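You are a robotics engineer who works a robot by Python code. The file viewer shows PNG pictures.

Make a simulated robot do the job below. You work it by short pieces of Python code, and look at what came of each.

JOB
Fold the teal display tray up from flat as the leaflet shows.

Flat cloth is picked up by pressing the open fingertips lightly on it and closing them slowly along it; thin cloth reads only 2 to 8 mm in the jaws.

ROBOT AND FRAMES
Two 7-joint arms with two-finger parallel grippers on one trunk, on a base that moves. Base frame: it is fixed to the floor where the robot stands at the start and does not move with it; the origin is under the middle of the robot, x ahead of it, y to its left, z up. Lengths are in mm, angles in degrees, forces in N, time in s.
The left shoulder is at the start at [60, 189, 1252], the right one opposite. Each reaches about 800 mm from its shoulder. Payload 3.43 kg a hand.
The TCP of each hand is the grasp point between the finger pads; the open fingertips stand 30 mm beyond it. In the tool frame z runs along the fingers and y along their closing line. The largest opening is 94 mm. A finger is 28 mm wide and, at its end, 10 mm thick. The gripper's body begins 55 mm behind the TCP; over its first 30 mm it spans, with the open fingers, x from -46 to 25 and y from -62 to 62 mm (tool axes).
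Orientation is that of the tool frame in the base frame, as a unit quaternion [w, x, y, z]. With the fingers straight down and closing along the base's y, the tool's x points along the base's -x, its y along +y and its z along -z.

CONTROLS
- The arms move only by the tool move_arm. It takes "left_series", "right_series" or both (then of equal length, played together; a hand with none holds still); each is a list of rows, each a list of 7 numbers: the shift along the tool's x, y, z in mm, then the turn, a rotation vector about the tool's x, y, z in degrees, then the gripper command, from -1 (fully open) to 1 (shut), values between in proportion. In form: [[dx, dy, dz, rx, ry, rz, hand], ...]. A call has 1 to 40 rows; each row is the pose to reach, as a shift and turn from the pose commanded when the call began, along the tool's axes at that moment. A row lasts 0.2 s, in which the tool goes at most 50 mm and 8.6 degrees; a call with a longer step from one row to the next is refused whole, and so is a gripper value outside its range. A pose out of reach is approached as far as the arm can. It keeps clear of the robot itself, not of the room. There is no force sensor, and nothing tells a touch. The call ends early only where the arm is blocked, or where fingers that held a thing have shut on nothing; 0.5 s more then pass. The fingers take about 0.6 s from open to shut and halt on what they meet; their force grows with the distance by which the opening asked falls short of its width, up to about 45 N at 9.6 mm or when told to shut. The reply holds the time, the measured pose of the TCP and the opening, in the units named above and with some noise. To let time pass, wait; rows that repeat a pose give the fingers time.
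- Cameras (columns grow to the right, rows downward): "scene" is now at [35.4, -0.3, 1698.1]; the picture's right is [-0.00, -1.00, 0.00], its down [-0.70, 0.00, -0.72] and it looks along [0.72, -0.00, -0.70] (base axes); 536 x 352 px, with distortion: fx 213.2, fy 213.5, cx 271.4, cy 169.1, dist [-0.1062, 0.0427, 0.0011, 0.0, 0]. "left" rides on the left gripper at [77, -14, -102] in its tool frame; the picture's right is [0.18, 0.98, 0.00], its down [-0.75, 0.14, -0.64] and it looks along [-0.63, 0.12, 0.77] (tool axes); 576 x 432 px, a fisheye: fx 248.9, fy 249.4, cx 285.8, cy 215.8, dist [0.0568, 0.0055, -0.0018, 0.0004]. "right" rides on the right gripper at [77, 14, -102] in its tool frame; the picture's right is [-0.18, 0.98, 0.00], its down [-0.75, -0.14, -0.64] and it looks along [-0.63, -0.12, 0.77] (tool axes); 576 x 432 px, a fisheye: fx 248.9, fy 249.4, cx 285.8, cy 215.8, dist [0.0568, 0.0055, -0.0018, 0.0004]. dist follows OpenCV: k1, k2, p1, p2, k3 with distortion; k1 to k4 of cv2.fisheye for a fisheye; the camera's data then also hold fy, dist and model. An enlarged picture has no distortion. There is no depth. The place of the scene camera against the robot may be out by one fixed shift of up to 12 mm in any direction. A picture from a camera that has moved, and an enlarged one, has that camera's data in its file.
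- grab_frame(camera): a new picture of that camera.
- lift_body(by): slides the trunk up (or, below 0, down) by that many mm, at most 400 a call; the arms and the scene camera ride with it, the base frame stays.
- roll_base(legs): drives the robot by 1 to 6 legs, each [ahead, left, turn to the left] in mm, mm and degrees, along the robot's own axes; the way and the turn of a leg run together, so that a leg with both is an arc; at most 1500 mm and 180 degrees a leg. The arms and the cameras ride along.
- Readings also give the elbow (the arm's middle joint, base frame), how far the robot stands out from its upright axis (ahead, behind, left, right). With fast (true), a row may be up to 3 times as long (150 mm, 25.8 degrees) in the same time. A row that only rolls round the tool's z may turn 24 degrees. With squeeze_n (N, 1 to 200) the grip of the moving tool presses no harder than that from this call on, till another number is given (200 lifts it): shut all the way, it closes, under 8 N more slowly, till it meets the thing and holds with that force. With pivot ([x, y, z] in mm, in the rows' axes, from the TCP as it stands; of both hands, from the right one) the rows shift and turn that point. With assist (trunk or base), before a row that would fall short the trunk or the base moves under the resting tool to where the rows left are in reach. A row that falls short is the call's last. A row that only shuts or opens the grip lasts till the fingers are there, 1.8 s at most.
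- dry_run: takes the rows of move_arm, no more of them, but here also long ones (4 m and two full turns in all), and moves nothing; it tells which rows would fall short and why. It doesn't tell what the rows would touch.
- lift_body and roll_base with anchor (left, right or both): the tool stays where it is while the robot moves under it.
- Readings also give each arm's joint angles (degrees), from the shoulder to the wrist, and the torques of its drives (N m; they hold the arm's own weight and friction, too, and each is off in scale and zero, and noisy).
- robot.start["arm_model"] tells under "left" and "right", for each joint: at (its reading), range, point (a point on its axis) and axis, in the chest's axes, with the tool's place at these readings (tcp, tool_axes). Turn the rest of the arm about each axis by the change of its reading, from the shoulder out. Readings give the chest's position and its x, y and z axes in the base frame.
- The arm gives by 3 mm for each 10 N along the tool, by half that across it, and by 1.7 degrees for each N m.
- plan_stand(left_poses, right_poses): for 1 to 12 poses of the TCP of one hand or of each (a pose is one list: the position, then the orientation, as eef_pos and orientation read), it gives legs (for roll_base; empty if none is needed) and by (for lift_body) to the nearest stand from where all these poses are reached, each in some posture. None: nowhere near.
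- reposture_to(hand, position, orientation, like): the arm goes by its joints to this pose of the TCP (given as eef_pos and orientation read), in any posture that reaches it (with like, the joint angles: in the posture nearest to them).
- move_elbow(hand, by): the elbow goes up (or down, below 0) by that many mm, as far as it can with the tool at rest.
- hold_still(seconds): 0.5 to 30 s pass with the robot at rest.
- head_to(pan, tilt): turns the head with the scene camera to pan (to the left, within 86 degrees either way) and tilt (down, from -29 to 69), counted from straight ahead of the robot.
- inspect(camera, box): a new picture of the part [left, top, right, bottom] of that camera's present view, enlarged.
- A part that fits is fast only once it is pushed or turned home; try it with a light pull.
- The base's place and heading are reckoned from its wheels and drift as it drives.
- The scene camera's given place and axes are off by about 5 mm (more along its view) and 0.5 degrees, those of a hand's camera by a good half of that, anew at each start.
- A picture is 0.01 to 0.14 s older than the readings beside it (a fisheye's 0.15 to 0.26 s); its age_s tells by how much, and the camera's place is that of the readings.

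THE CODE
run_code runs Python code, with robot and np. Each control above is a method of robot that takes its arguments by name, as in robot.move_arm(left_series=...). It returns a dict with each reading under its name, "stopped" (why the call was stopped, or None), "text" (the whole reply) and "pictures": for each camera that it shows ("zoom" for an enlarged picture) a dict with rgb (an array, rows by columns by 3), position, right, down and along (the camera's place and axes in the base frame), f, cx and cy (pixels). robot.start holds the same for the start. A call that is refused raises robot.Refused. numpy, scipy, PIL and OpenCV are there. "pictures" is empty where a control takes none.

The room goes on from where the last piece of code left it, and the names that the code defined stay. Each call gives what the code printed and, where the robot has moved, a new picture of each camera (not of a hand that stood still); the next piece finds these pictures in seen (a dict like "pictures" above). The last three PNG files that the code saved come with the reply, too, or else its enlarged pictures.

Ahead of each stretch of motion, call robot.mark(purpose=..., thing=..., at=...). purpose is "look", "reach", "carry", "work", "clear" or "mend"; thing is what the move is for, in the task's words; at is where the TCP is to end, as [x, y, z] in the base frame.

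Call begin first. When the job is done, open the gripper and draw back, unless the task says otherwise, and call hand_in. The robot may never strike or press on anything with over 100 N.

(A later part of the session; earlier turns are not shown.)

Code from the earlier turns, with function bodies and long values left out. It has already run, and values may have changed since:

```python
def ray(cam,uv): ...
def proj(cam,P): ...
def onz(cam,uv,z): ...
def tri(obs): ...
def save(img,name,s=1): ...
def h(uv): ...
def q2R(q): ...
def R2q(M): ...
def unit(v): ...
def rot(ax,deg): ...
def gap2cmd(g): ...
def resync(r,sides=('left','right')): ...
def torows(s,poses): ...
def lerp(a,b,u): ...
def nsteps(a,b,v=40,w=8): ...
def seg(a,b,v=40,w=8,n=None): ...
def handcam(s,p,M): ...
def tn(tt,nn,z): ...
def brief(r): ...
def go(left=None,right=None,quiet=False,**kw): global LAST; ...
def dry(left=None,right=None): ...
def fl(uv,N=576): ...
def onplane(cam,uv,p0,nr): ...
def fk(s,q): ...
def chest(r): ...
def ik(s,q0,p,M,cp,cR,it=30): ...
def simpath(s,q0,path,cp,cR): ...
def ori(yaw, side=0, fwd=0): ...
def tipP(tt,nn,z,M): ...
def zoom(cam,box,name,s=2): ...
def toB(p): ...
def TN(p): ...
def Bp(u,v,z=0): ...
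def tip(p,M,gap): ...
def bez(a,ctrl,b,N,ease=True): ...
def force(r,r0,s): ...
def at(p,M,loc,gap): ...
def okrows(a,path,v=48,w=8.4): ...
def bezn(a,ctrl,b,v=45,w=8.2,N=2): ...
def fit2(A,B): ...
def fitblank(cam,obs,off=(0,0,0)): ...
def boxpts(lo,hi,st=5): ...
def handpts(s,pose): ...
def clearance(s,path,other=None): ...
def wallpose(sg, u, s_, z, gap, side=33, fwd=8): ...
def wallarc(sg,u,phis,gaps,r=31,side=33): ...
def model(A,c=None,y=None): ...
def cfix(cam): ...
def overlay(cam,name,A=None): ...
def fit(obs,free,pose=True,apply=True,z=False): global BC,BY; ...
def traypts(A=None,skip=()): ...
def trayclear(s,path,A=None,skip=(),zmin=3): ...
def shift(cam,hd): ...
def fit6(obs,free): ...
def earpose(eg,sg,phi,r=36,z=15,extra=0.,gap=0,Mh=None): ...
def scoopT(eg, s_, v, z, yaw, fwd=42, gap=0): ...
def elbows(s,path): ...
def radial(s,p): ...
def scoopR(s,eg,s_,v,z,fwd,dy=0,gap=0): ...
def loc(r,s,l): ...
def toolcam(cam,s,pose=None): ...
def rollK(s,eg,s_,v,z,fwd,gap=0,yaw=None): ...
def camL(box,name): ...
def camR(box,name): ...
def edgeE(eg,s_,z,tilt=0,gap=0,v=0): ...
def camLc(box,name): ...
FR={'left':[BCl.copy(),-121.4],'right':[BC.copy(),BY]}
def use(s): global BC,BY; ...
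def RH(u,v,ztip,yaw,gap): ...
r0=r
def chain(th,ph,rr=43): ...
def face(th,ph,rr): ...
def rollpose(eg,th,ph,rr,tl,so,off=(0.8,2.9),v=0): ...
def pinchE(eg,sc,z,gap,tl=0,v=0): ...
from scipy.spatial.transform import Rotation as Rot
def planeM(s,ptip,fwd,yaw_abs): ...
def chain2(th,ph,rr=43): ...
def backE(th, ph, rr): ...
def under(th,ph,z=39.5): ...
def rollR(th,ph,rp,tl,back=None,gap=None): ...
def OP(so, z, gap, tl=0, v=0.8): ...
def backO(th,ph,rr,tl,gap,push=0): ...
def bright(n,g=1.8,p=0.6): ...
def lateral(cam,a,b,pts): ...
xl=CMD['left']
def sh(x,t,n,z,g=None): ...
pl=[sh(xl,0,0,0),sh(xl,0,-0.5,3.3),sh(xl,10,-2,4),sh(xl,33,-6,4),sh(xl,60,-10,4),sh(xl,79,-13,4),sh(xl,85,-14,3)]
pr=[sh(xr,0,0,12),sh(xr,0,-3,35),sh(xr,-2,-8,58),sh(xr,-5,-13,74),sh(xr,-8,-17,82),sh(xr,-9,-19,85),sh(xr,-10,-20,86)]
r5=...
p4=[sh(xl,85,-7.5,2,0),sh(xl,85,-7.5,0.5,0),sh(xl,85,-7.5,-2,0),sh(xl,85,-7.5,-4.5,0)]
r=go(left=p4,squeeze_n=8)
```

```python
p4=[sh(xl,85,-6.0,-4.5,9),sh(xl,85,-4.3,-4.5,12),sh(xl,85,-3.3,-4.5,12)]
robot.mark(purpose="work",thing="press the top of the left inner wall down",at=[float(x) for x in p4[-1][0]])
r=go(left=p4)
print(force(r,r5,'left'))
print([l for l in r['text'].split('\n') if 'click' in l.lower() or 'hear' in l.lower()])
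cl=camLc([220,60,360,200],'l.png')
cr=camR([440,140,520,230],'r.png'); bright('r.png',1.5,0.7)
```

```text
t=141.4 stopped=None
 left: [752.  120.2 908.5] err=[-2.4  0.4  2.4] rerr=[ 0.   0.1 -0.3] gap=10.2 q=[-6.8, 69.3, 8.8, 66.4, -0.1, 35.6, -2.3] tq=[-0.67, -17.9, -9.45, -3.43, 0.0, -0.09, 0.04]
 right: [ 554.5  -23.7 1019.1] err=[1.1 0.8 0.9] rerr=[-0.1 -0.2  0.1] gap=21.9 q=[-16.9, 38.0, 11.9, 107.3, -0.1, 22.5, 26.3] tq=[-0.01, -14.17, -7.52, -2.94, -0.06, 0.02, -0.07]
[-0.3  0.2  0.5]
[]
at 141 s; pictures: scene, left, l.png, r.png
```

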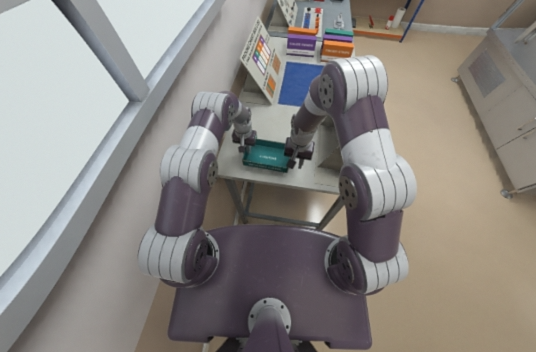

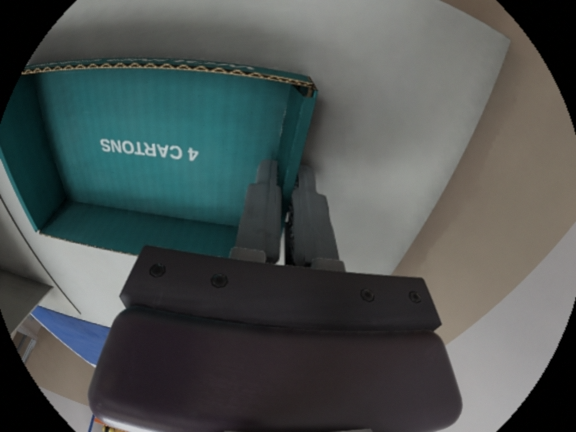

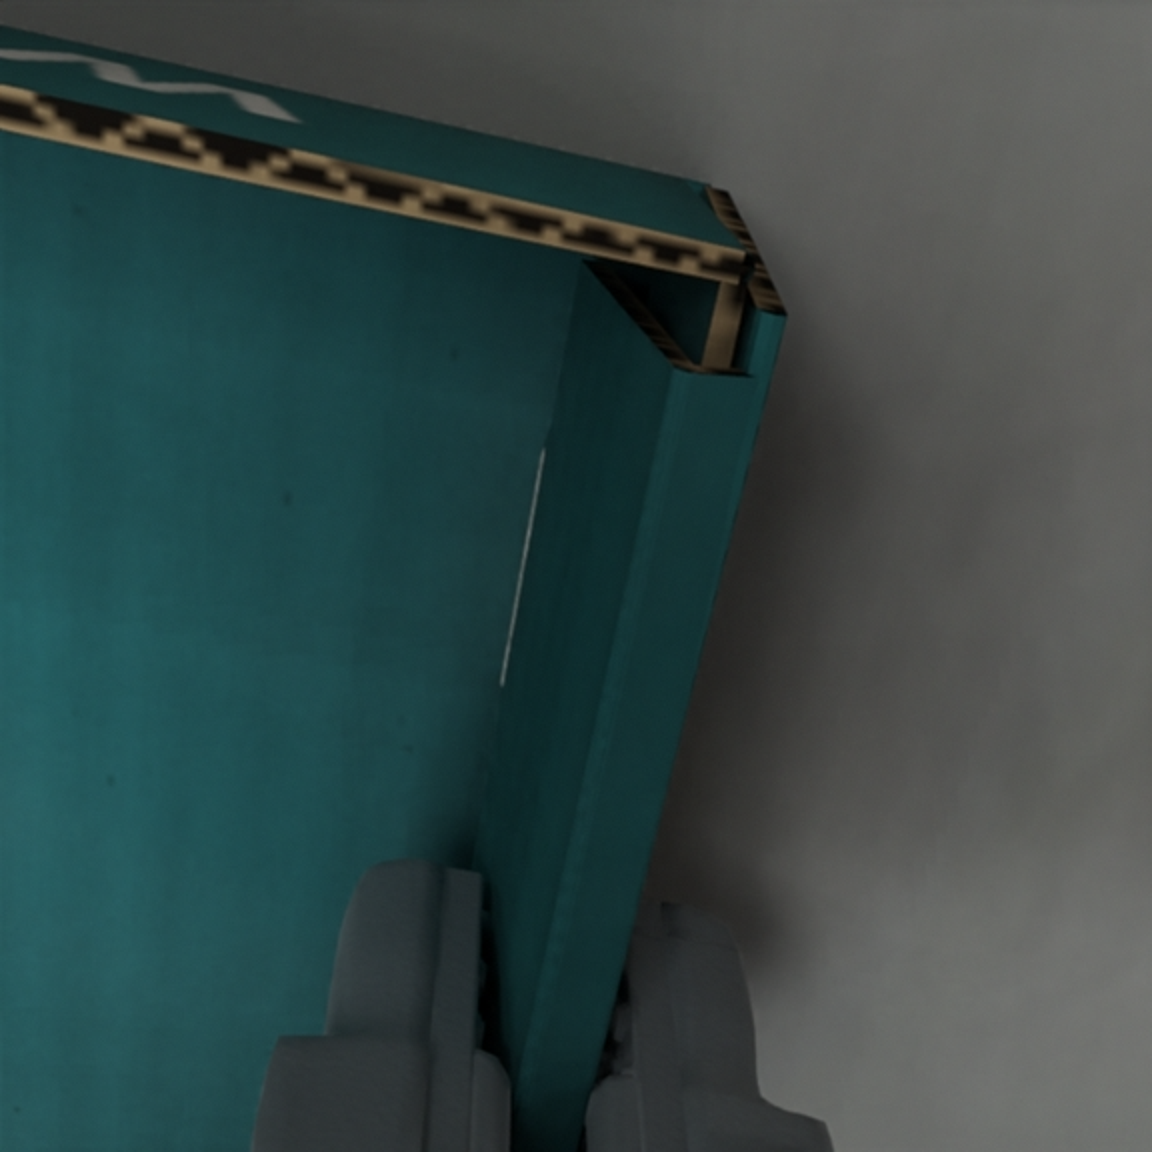

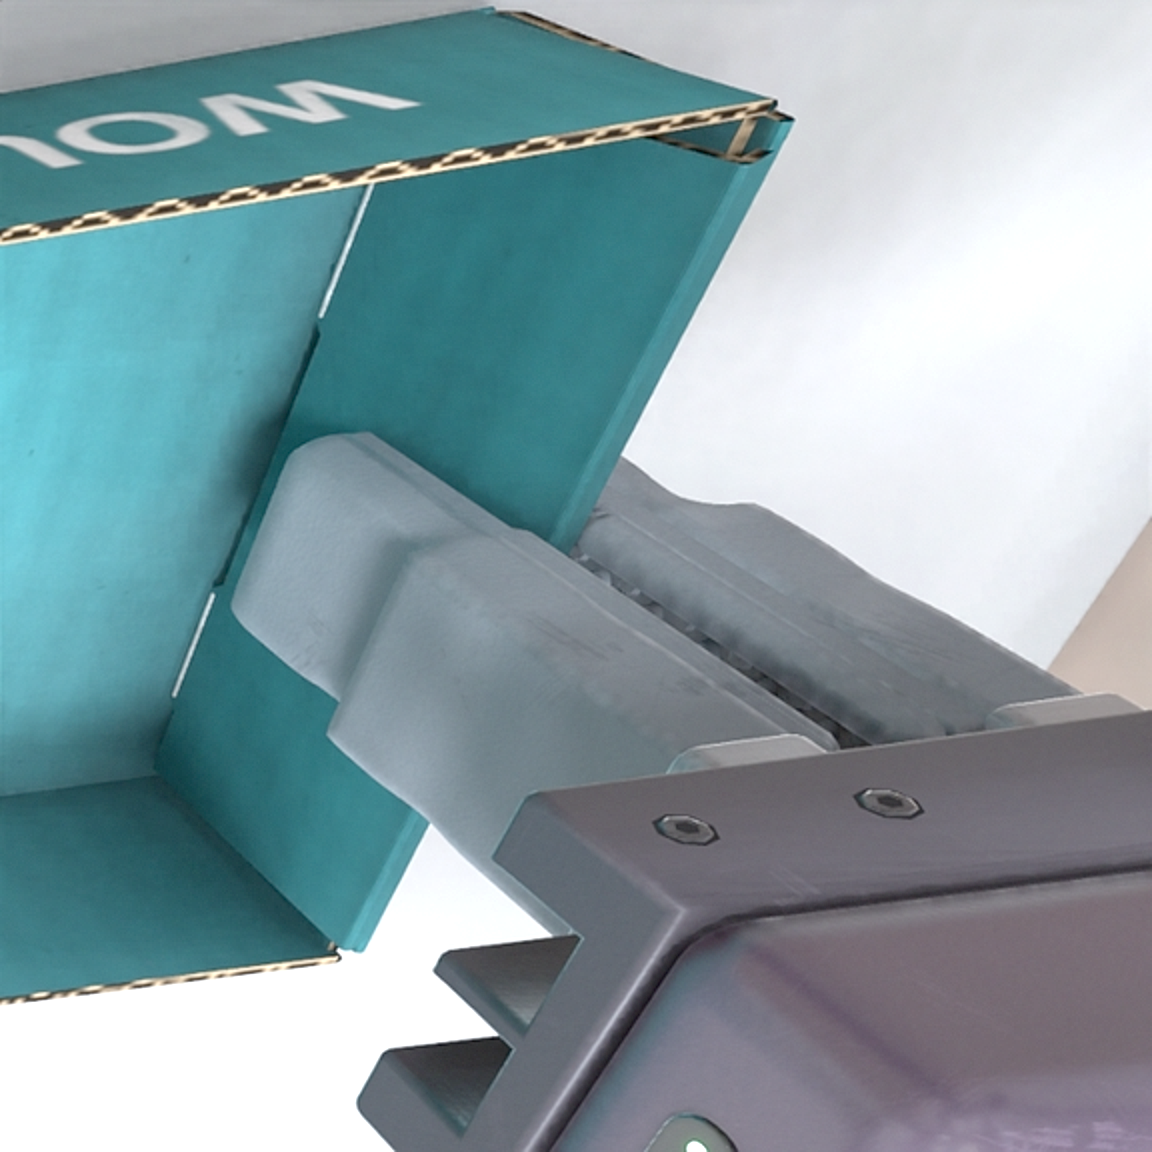

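```python
p4=[sh(xl,85,-3.3,-9,12),sh(xl,85,-3.3,-13,12),sh(xl,85,-3.3,-13,0)]
robot.mark(purpose="mend",thing="pinch the left double wall deeper, tabs over the slots",at=[float(x) for x in p4[-1][0]])
r=go(left=p4,squeeze_n=16)
print(force(r,r5,'left'))
cl=camLc([220,60,360,200],'l.png')
cr=camR([450,150,490,215],'r.png'); bright('r.png',1.5,0.7)
cl2=camLc([15,70,85,200],'l2.png'); bright('l2.png',2.2,0.6)
```

```text
t=142.4 stopped=None
 left: [752.2 119.7 901.1] err=[-2.2 -0.1  3.5] rerr=[ 0.   0.1 -0.3] gap=10.3 q=[-6.8, 70.6, 8.7, 65.3, -0.1, 35.4, -2.3] tq=[-0.63, -14.44, -7.62, -2.45, 0.13, 0.13, -0.03]
 right: [ 554.2  -23.7 1019.1] err=[0.8 0.8 0.9] rerr=[-0.1 -0.2  0.1] gap=21.9 q=[-16.9, 38.0, 11.9, 107.3, -0.1, 22.4, 26.3] tq=[-0.19, -14.28, -7.38, -2.87, -0.02, 0.08, -0.07]
[0.8 0.5 5.2]
at 142 s; pictures: scene, left, l.png, r.png, l2.png
```

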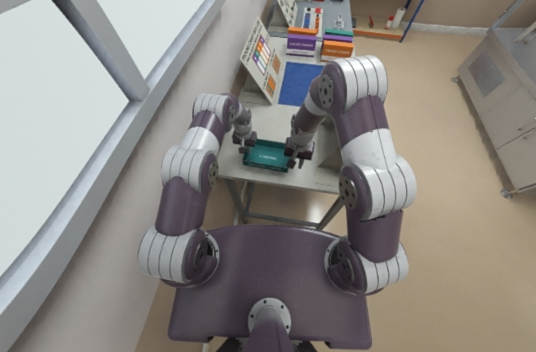

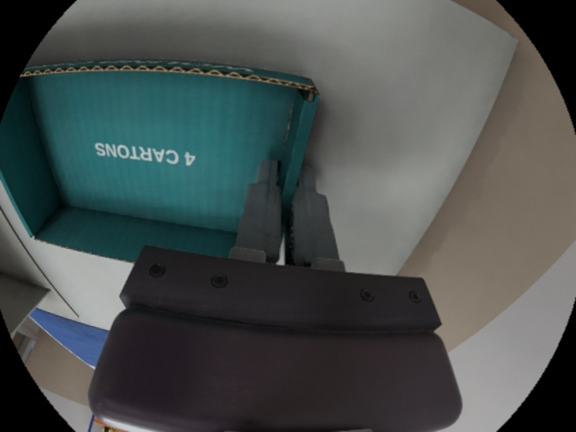

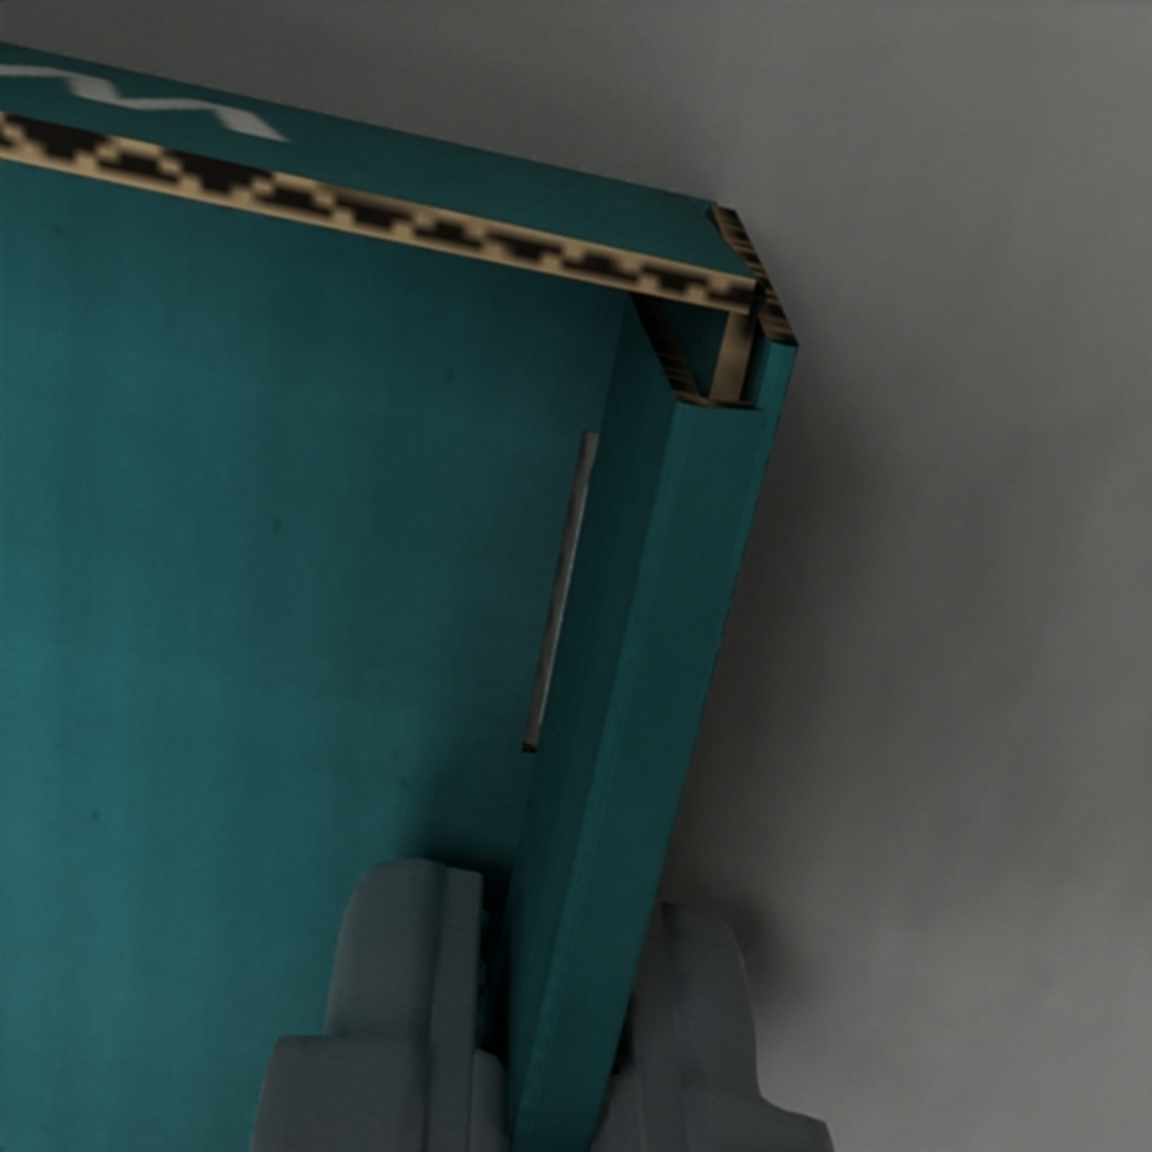

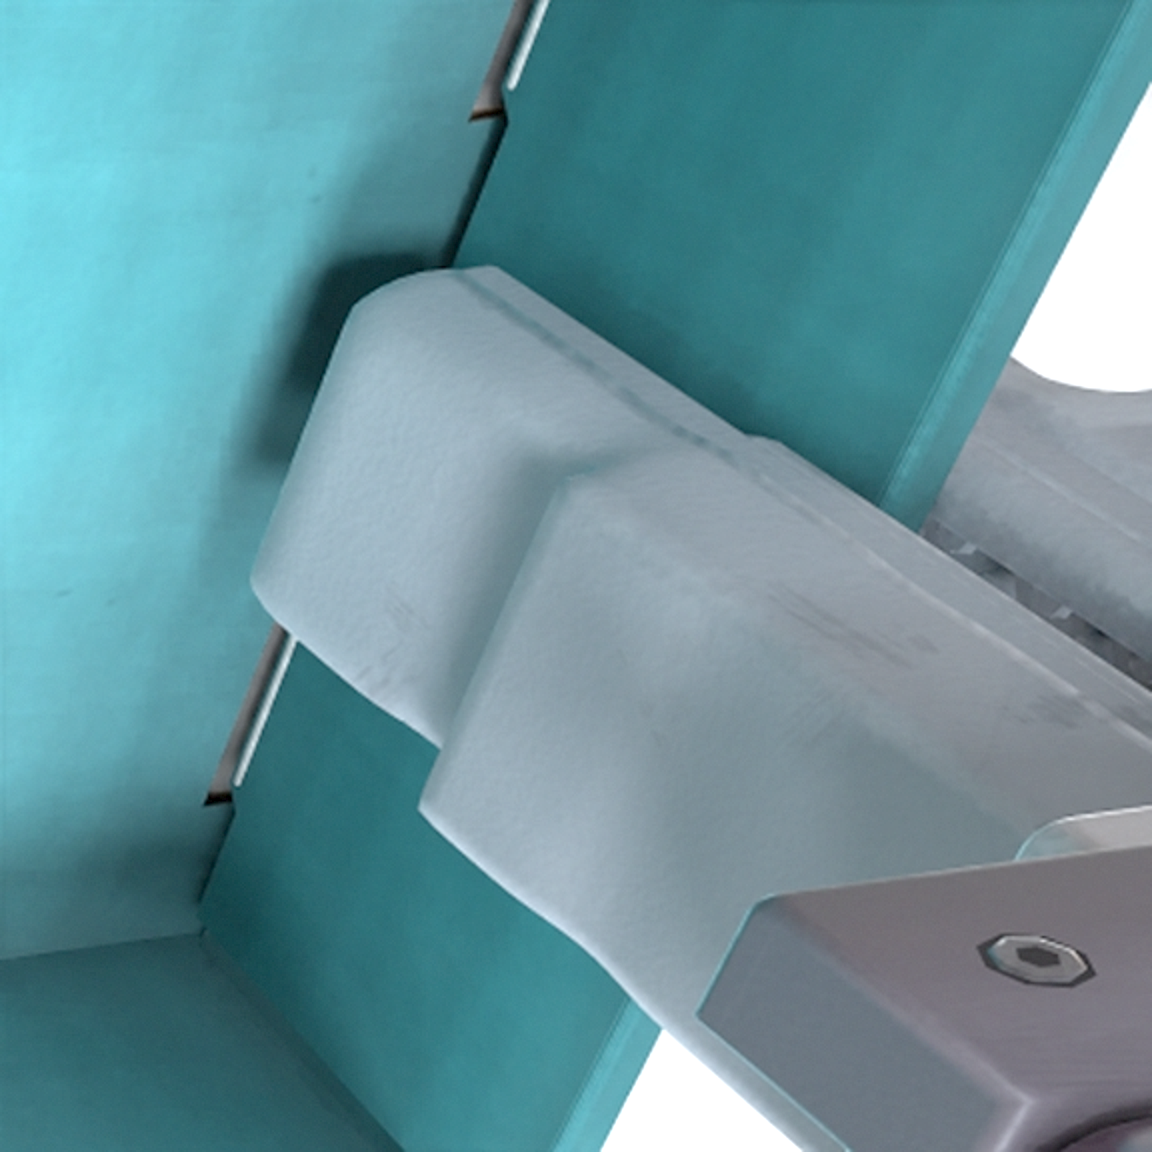

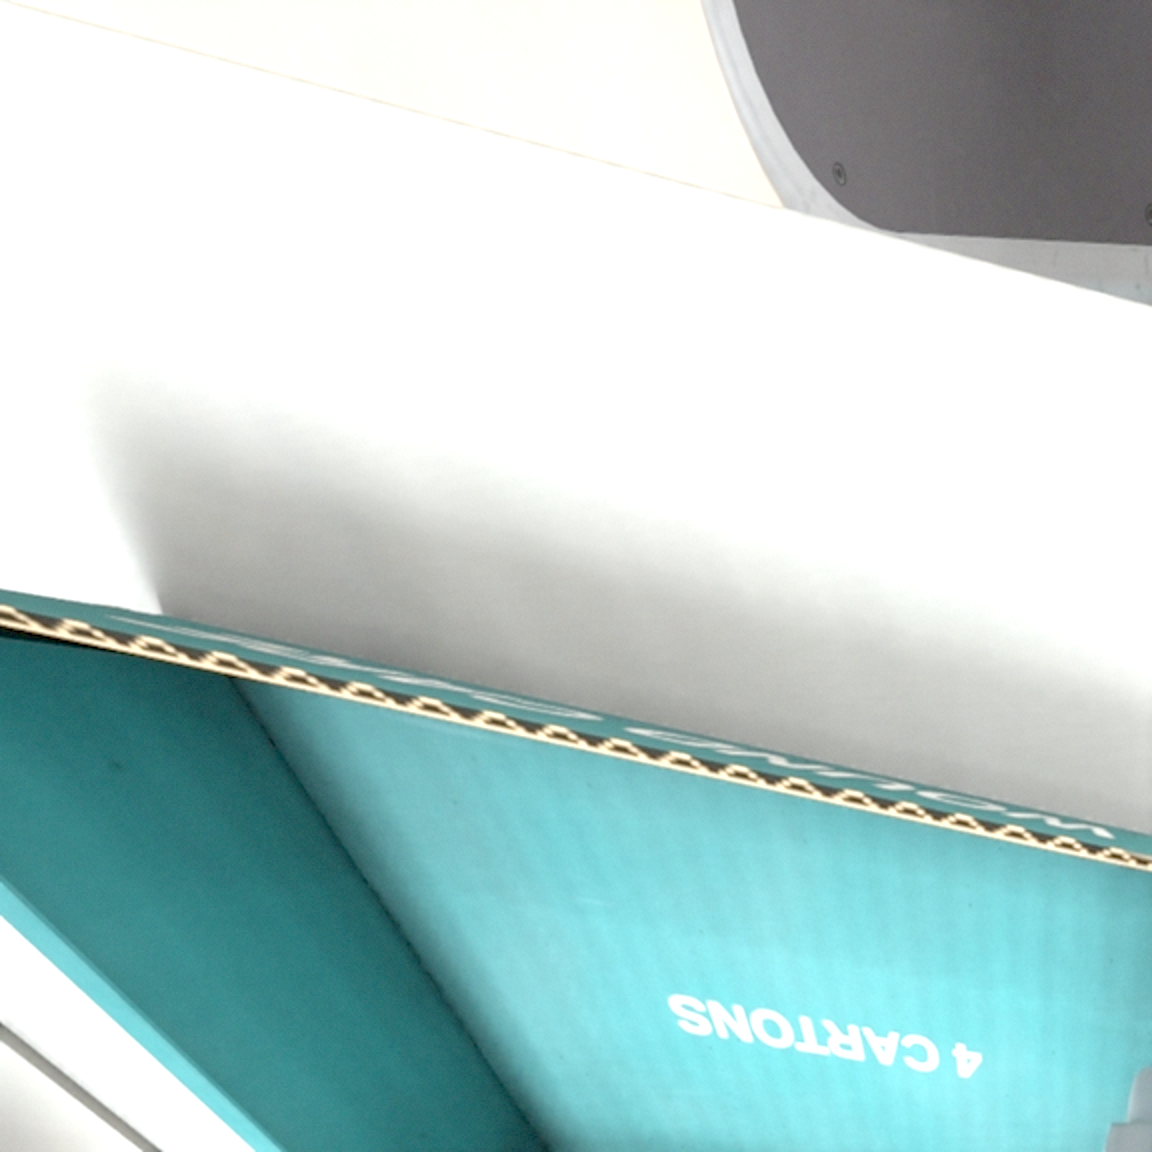

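```python
p4=[sh(xl,85,-3.3,z,0) for z in (-16,-19,-21.5,-23.5)]
robot.mark(purpose="work",thing="press the left inner wall down, tabs into the slots",at=[float(x) for x in p4[-1][0]])
r=go(left=p4)
print(force(r,r5,'left'))
print([l for l in r['text'].split('\n') if 'click' in l.lower() or 'hear' in l.lower()])
cl=camLc([220,60,360,200],'l.png')
cr=camR([450,150,490,215],'r.png'); bright('r.png',1.5,0.7)
```

```text
t=143.4 stopped=None
 left: [752.2 119.6 901. ] err=[-2.2 -0.2 13.9] rerr=[ 0.2 -0.1 -0.1] gap=10.3 q=[-6.8, 71.5, 8.3, 64.2, -0.2, 36.0, -2.3] tq=[-1.38, -4.96, -2.39, -0.8, 0.18, -1.12, 0.06]
 right: [ 552.3  -24.6 1019.5] err=[-1.1 -0.1  1.3] rerr=[-0.1 -0.3  0.1] gap=21.9 q=[-16.8, 38.3, 11.8, 106.9, 0.0, 22.6, 26.2] tq=[-0.05, -14.12, -7.46, -2.92, -0.06, 0.02, -0.05]
[-3.7  3.5 27.2]
[]
at 143 s; pictures: scene, l.png, r.png
```

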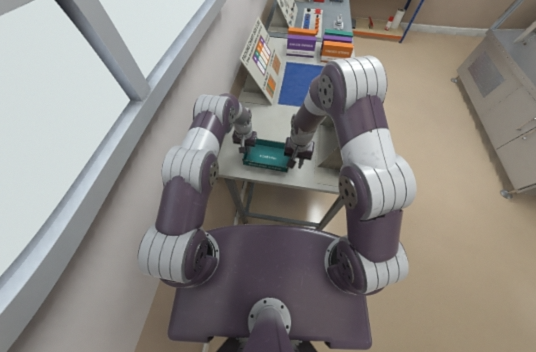

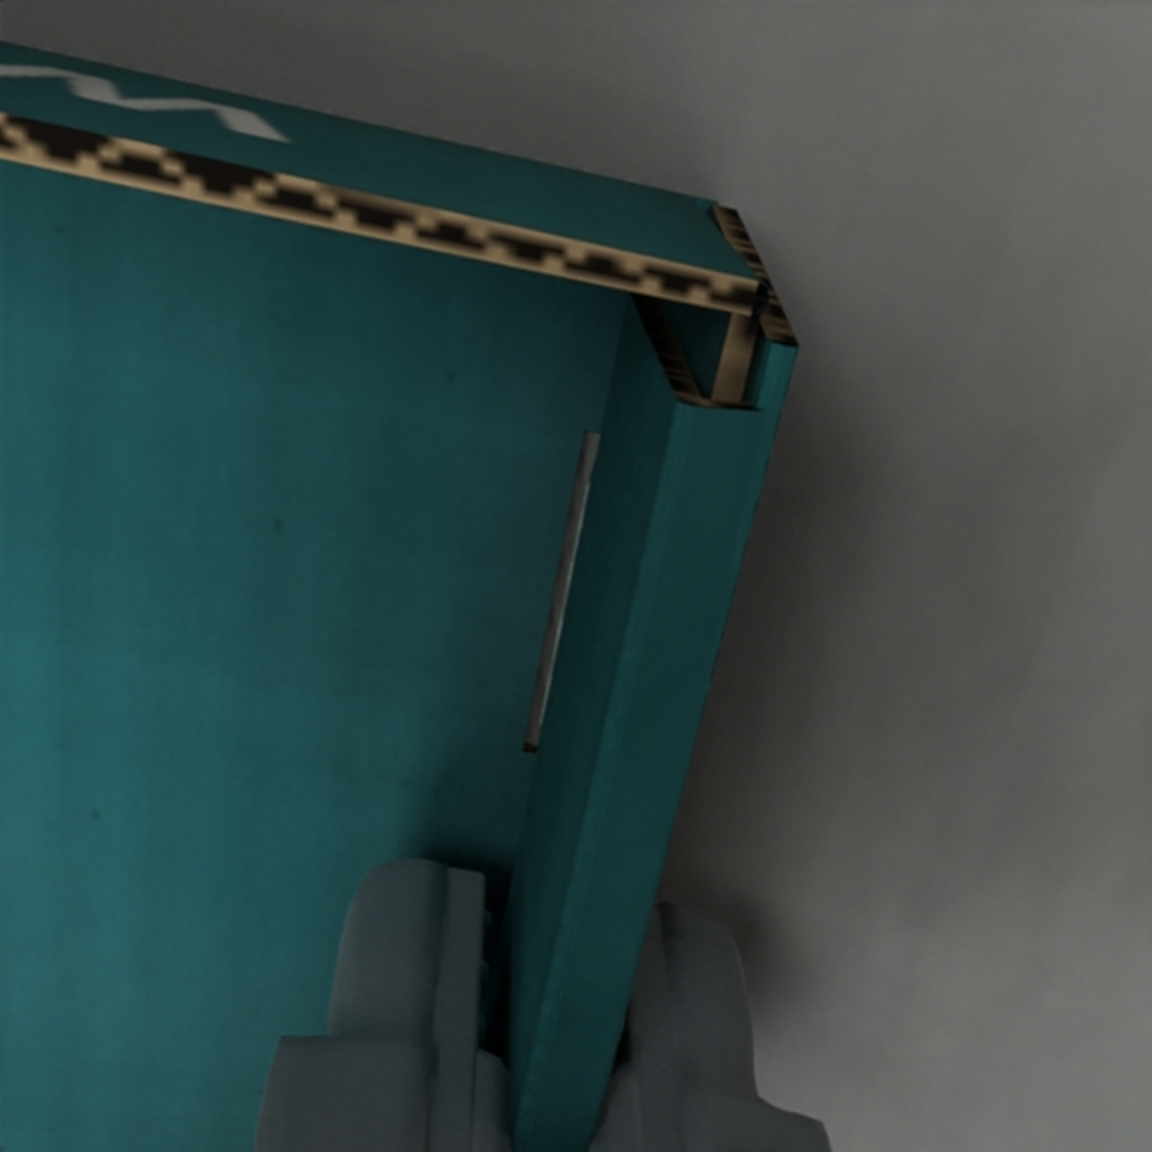

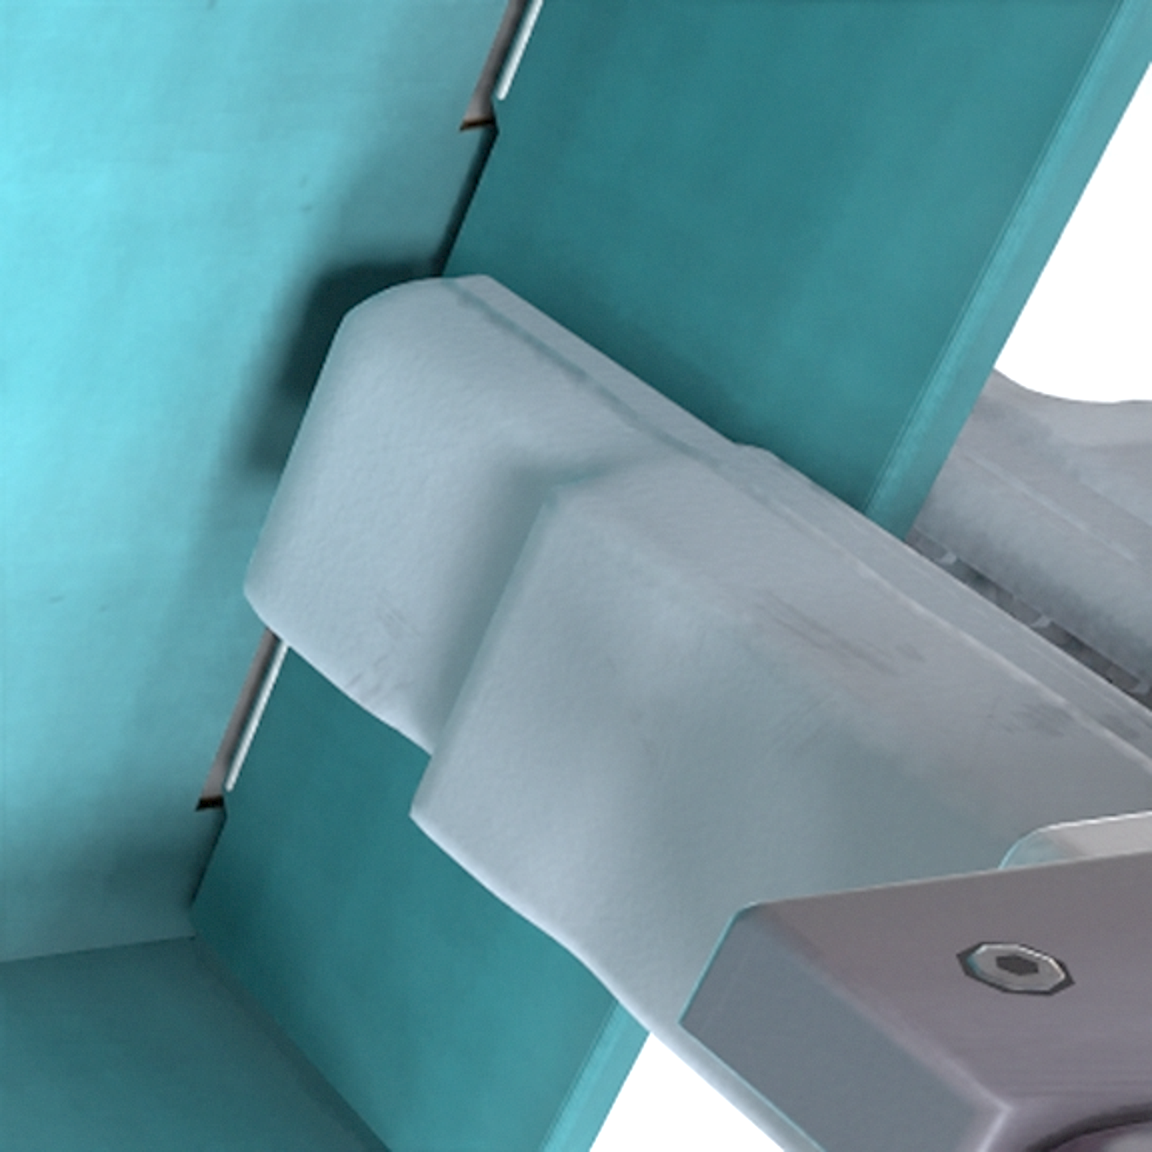

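```python
p4=[sh(xl,85,-3.3,z,0) for z in (-23.7,-24)]
robot.mark(purpose="work",thing="press the left inner wall down, tabs into the slots",at=[float(x) for x in p4[-1][0]])
r=go(left=p4,squeeze_n=10)
print(force(r,r5,'left'))
print([l for l in r['text'].split('\n') if 'click' in l.lower() or 'hear' in l.lower()])
cl=camLc([220,60,360,200],'l.png')
cr=camR([450,150,490,215],'r.png'); bright('r.png',1.5,0.7)
```

```text
t=143.9 stopped=None
 left: [752.2 119.6 901. ] err=[-2.2 -0.2 14.4] rerr=[ 0.2 -0.2 -0.1] gap=10.3 q=[-6.8, 71.4, 8.4, 64.3, -0.2, 35.8, -2.3] tq=[-1.42, -3.96, -2.09, -0.67, 0.26, -1.28, 0.01]
 right: [ 552.   -24.6 1019.5] err=[-1.4 -0.1  1.3] rerr=[-0.1 -0.3  0.1] gap=21.9 q=[-16.8, 38.3, 11.8, 107.0, 0.0, 22.6, 26.2] tq=[-0.21, -14.56, -7.62, -3.04, -0.04, 0.06, -0.08]
[-4.1  4.4 29.5]
[]
at 144 s; pictures: scene, l.png, r.png
```

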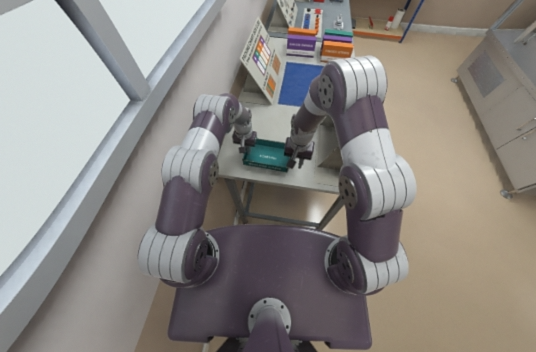

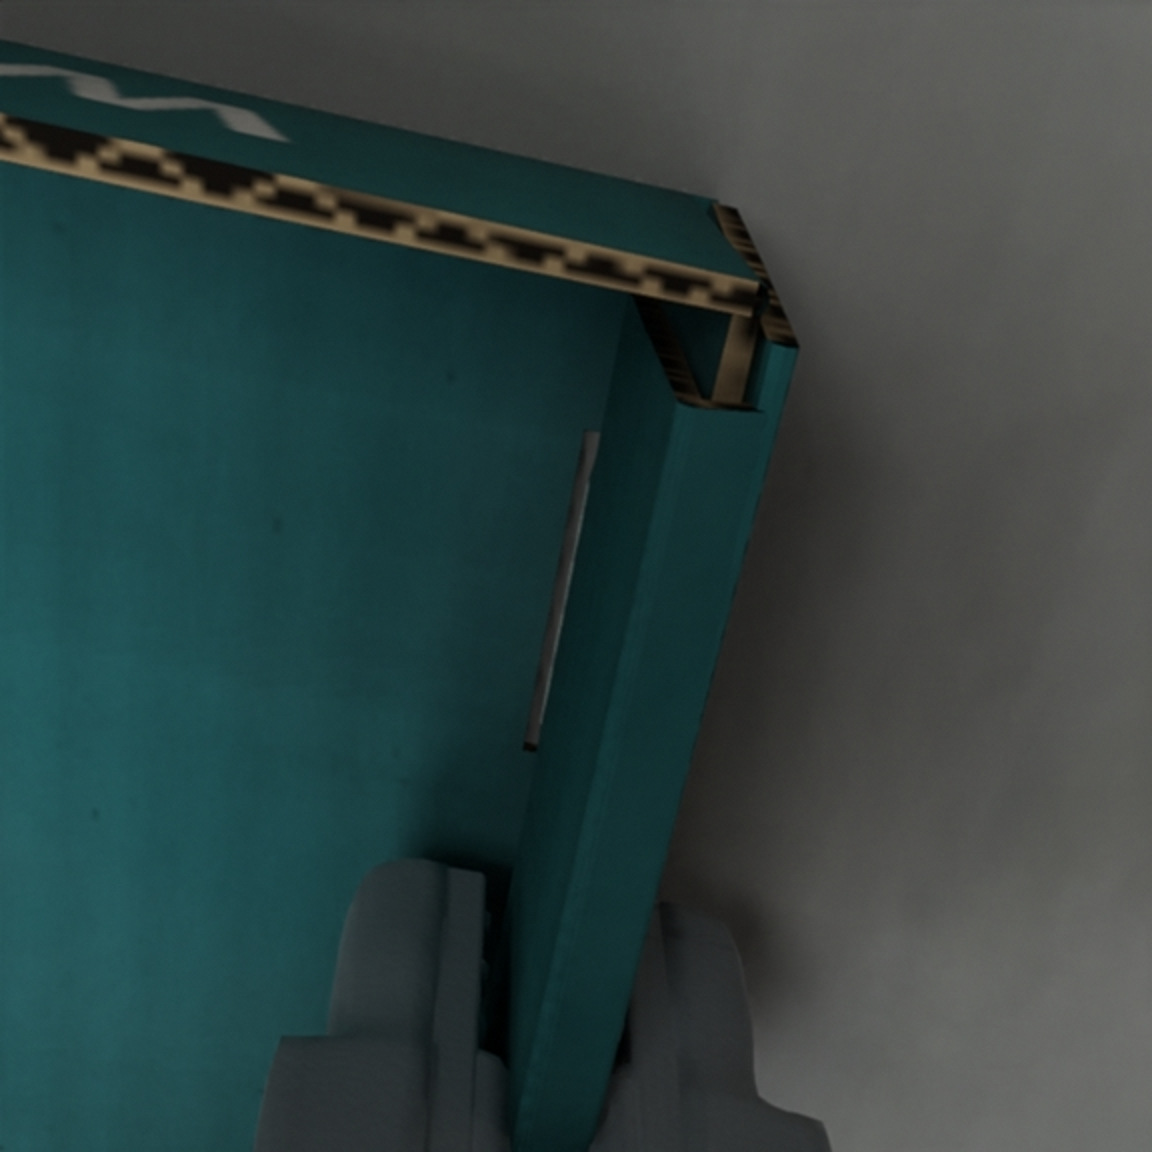

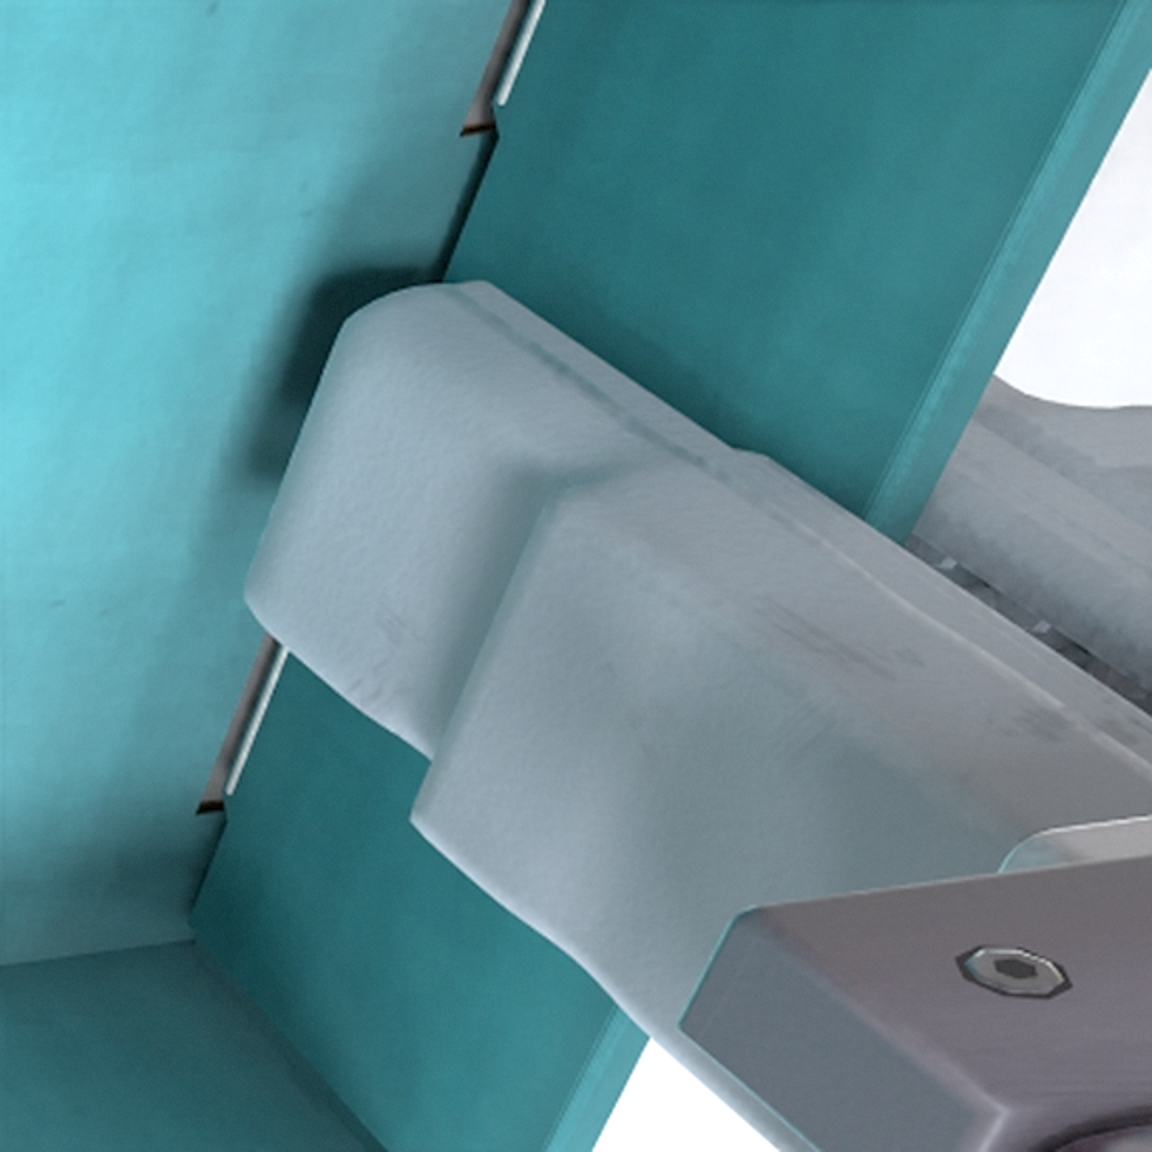

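```python
FR['right']=[tn(591,375,862),-121.7]; FR['left']=[tn(591,378,857.8),-121.4]
def depthL(cr,ra,rb,rp,cl,la,lb,lp):
    use('right'); a=lateral(cr,ra,rb,rp)
    use('left'); b=lateral(cl,la,lb,lp)
    for nm,(o1,s1),(o2,s2) in zip(['tab tip','panel edge'],a,b):
        z=(o2-o1)/(s1-s2); print(nm,'z',round(z,2),'x',round(o1+s1*z,2))
depthL(cr,(459,137),(196,814),[(493,108),(499,126)],cl,(584,431),(523,750),[(588,480),(599,434)])
p4=[sh(xl,85,-3.3,z,0) for z in (-24.2,-24.4,-24.6,-24.8)]
robot.mark(purpose="work",thing="press the left inner wall down, tabs into the slots",at=[float(x) for x in p4[-1][0]])
r=go(left=p4,squeeze_n=8.5)
print(force(r,r5,'left'))
print([l for l in r['text'].split('\n') if 'click' in l.lower() or 'hear' in l.lower()])
cl=camLc([220,60,360,200],'l.png')
cr=camR([450,150,490,215],'r.png'); bright('r.png',1.5,0.7)
```

```text
tab tip z 1.1 x -0.83
panel edge z 2.27 x -0.87
t=144.8 stopped=None
 left: [752.3 119.6 900.9] err=[-2.1 -0.2 15.1] rerr=[ 0.1 -0.4 -0.2] gap=10.3 q=[-6.8, 71.2, 8.5, 64.5, -0.2, 35.5, -2.3] tq=[-1.7, -3.66, -1.64, -0.07, 0.16, -0.65, 0.07]
 right: [ 552.1  -25.  1019.5] err=[-1.3 -0.5  1.3] rerr=[ 0.  -0.4  0.1] gap=21.9 q=[-16.8, 38.3, 11.8, 107.0, 0.0, 22.6, 26.2] tq=[-0.37, -14.45, -7.57, -2.97, 0.01, 0.04, -0.07]
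[-2.2  2.6 27.5]
[]
at 145 s; pictures: scene, l.png, r.png
```

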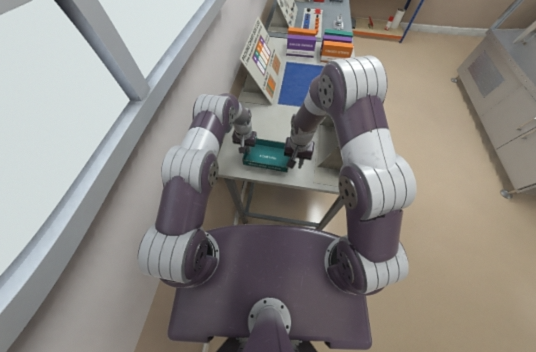

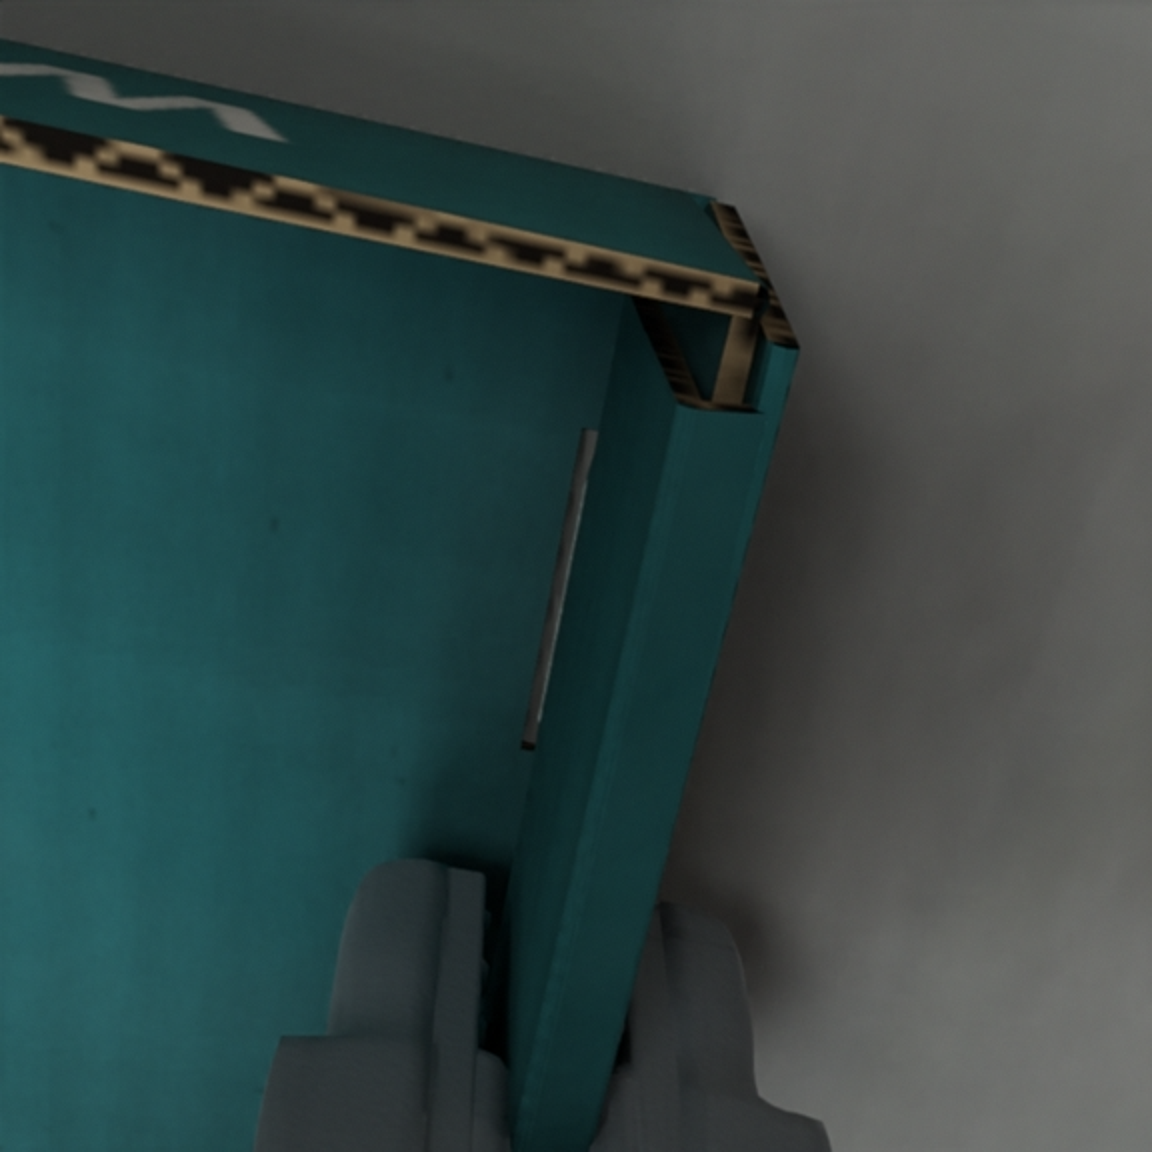

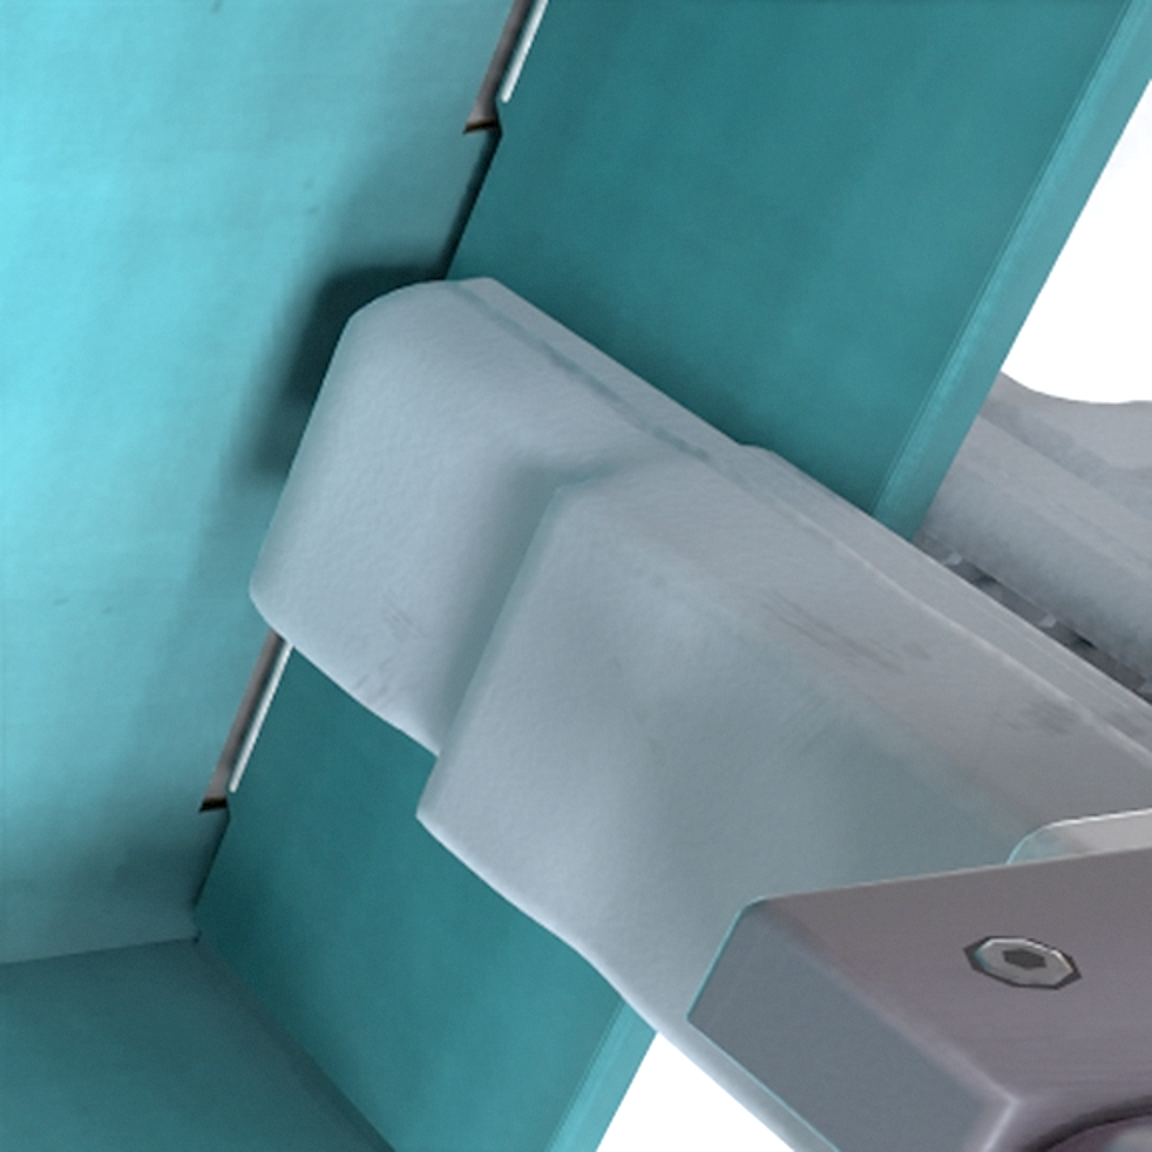

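```python
def rock(x,a): return [x[0],x[1]@Rot.from_rotvec([0,np.radians(a),0]).as_matrix(),x[2]]
x0=sh(xl,85,-3.3,-24.8,0)
print(TN(rock(x0,-10)[1][:,2]))
sg=-1 if TN(rock(x0,-10)[1][:,2])[0]>0 else 1
p4=[rock(x0,sg*a) for a in (3.5,7,10)]
print(dry(left=p4))
robot.mark(purpose="work",thing="press the left inner wall down, tabs into the slots",at=[float(x) for x in p4[-1][0]])
r=go(left=p4,squeeze_n=8)
print(force(r,r5,'left'))
print([l for l in r['text'].split('\n') if 'click' in l.lower() or 'hear' in l.lower()])
cl=camL([220,60,360,200],'l.png')
cr=camR([450,150,490,215],'r.png'); bright('r.png',1.5,0.7)
cs=zoom('scene',[220,120,320,200],'s.png')
```

```text
[ 0.2 -0.  -1. ]
every row is in reach
t=145.8 stopped=None
 left: [753.9 119.3 898.7] err=[-0.5 -0.5 12.9] rerr=[ 0.2  0.  -0.1] gap=10.4 q=[-6.6, 64.9, 14.1, 72.9, 1.0, 18.1, -3.5] tq=[-1.08, -5.57, -1.5, 0.74, 0.07, 0.14, 0.04]
 right: [ 552.1  -23.7 1019.9] err=[-1.3  0.8  1.7] rerr=[-0.1 -0.3  0.1] gap=21.9 q=[-16.8, 38.3, 11.8, 107.0, 0.0, 22.7, 26.2] tq=[-0.05, -14.75, -7.76, -3.17, -0.03, 0.07, 0.0]
[-3.1  2.9 28.2]
[]
at 146 s; pictures: scene, left, l.png, r.png, s.png
```

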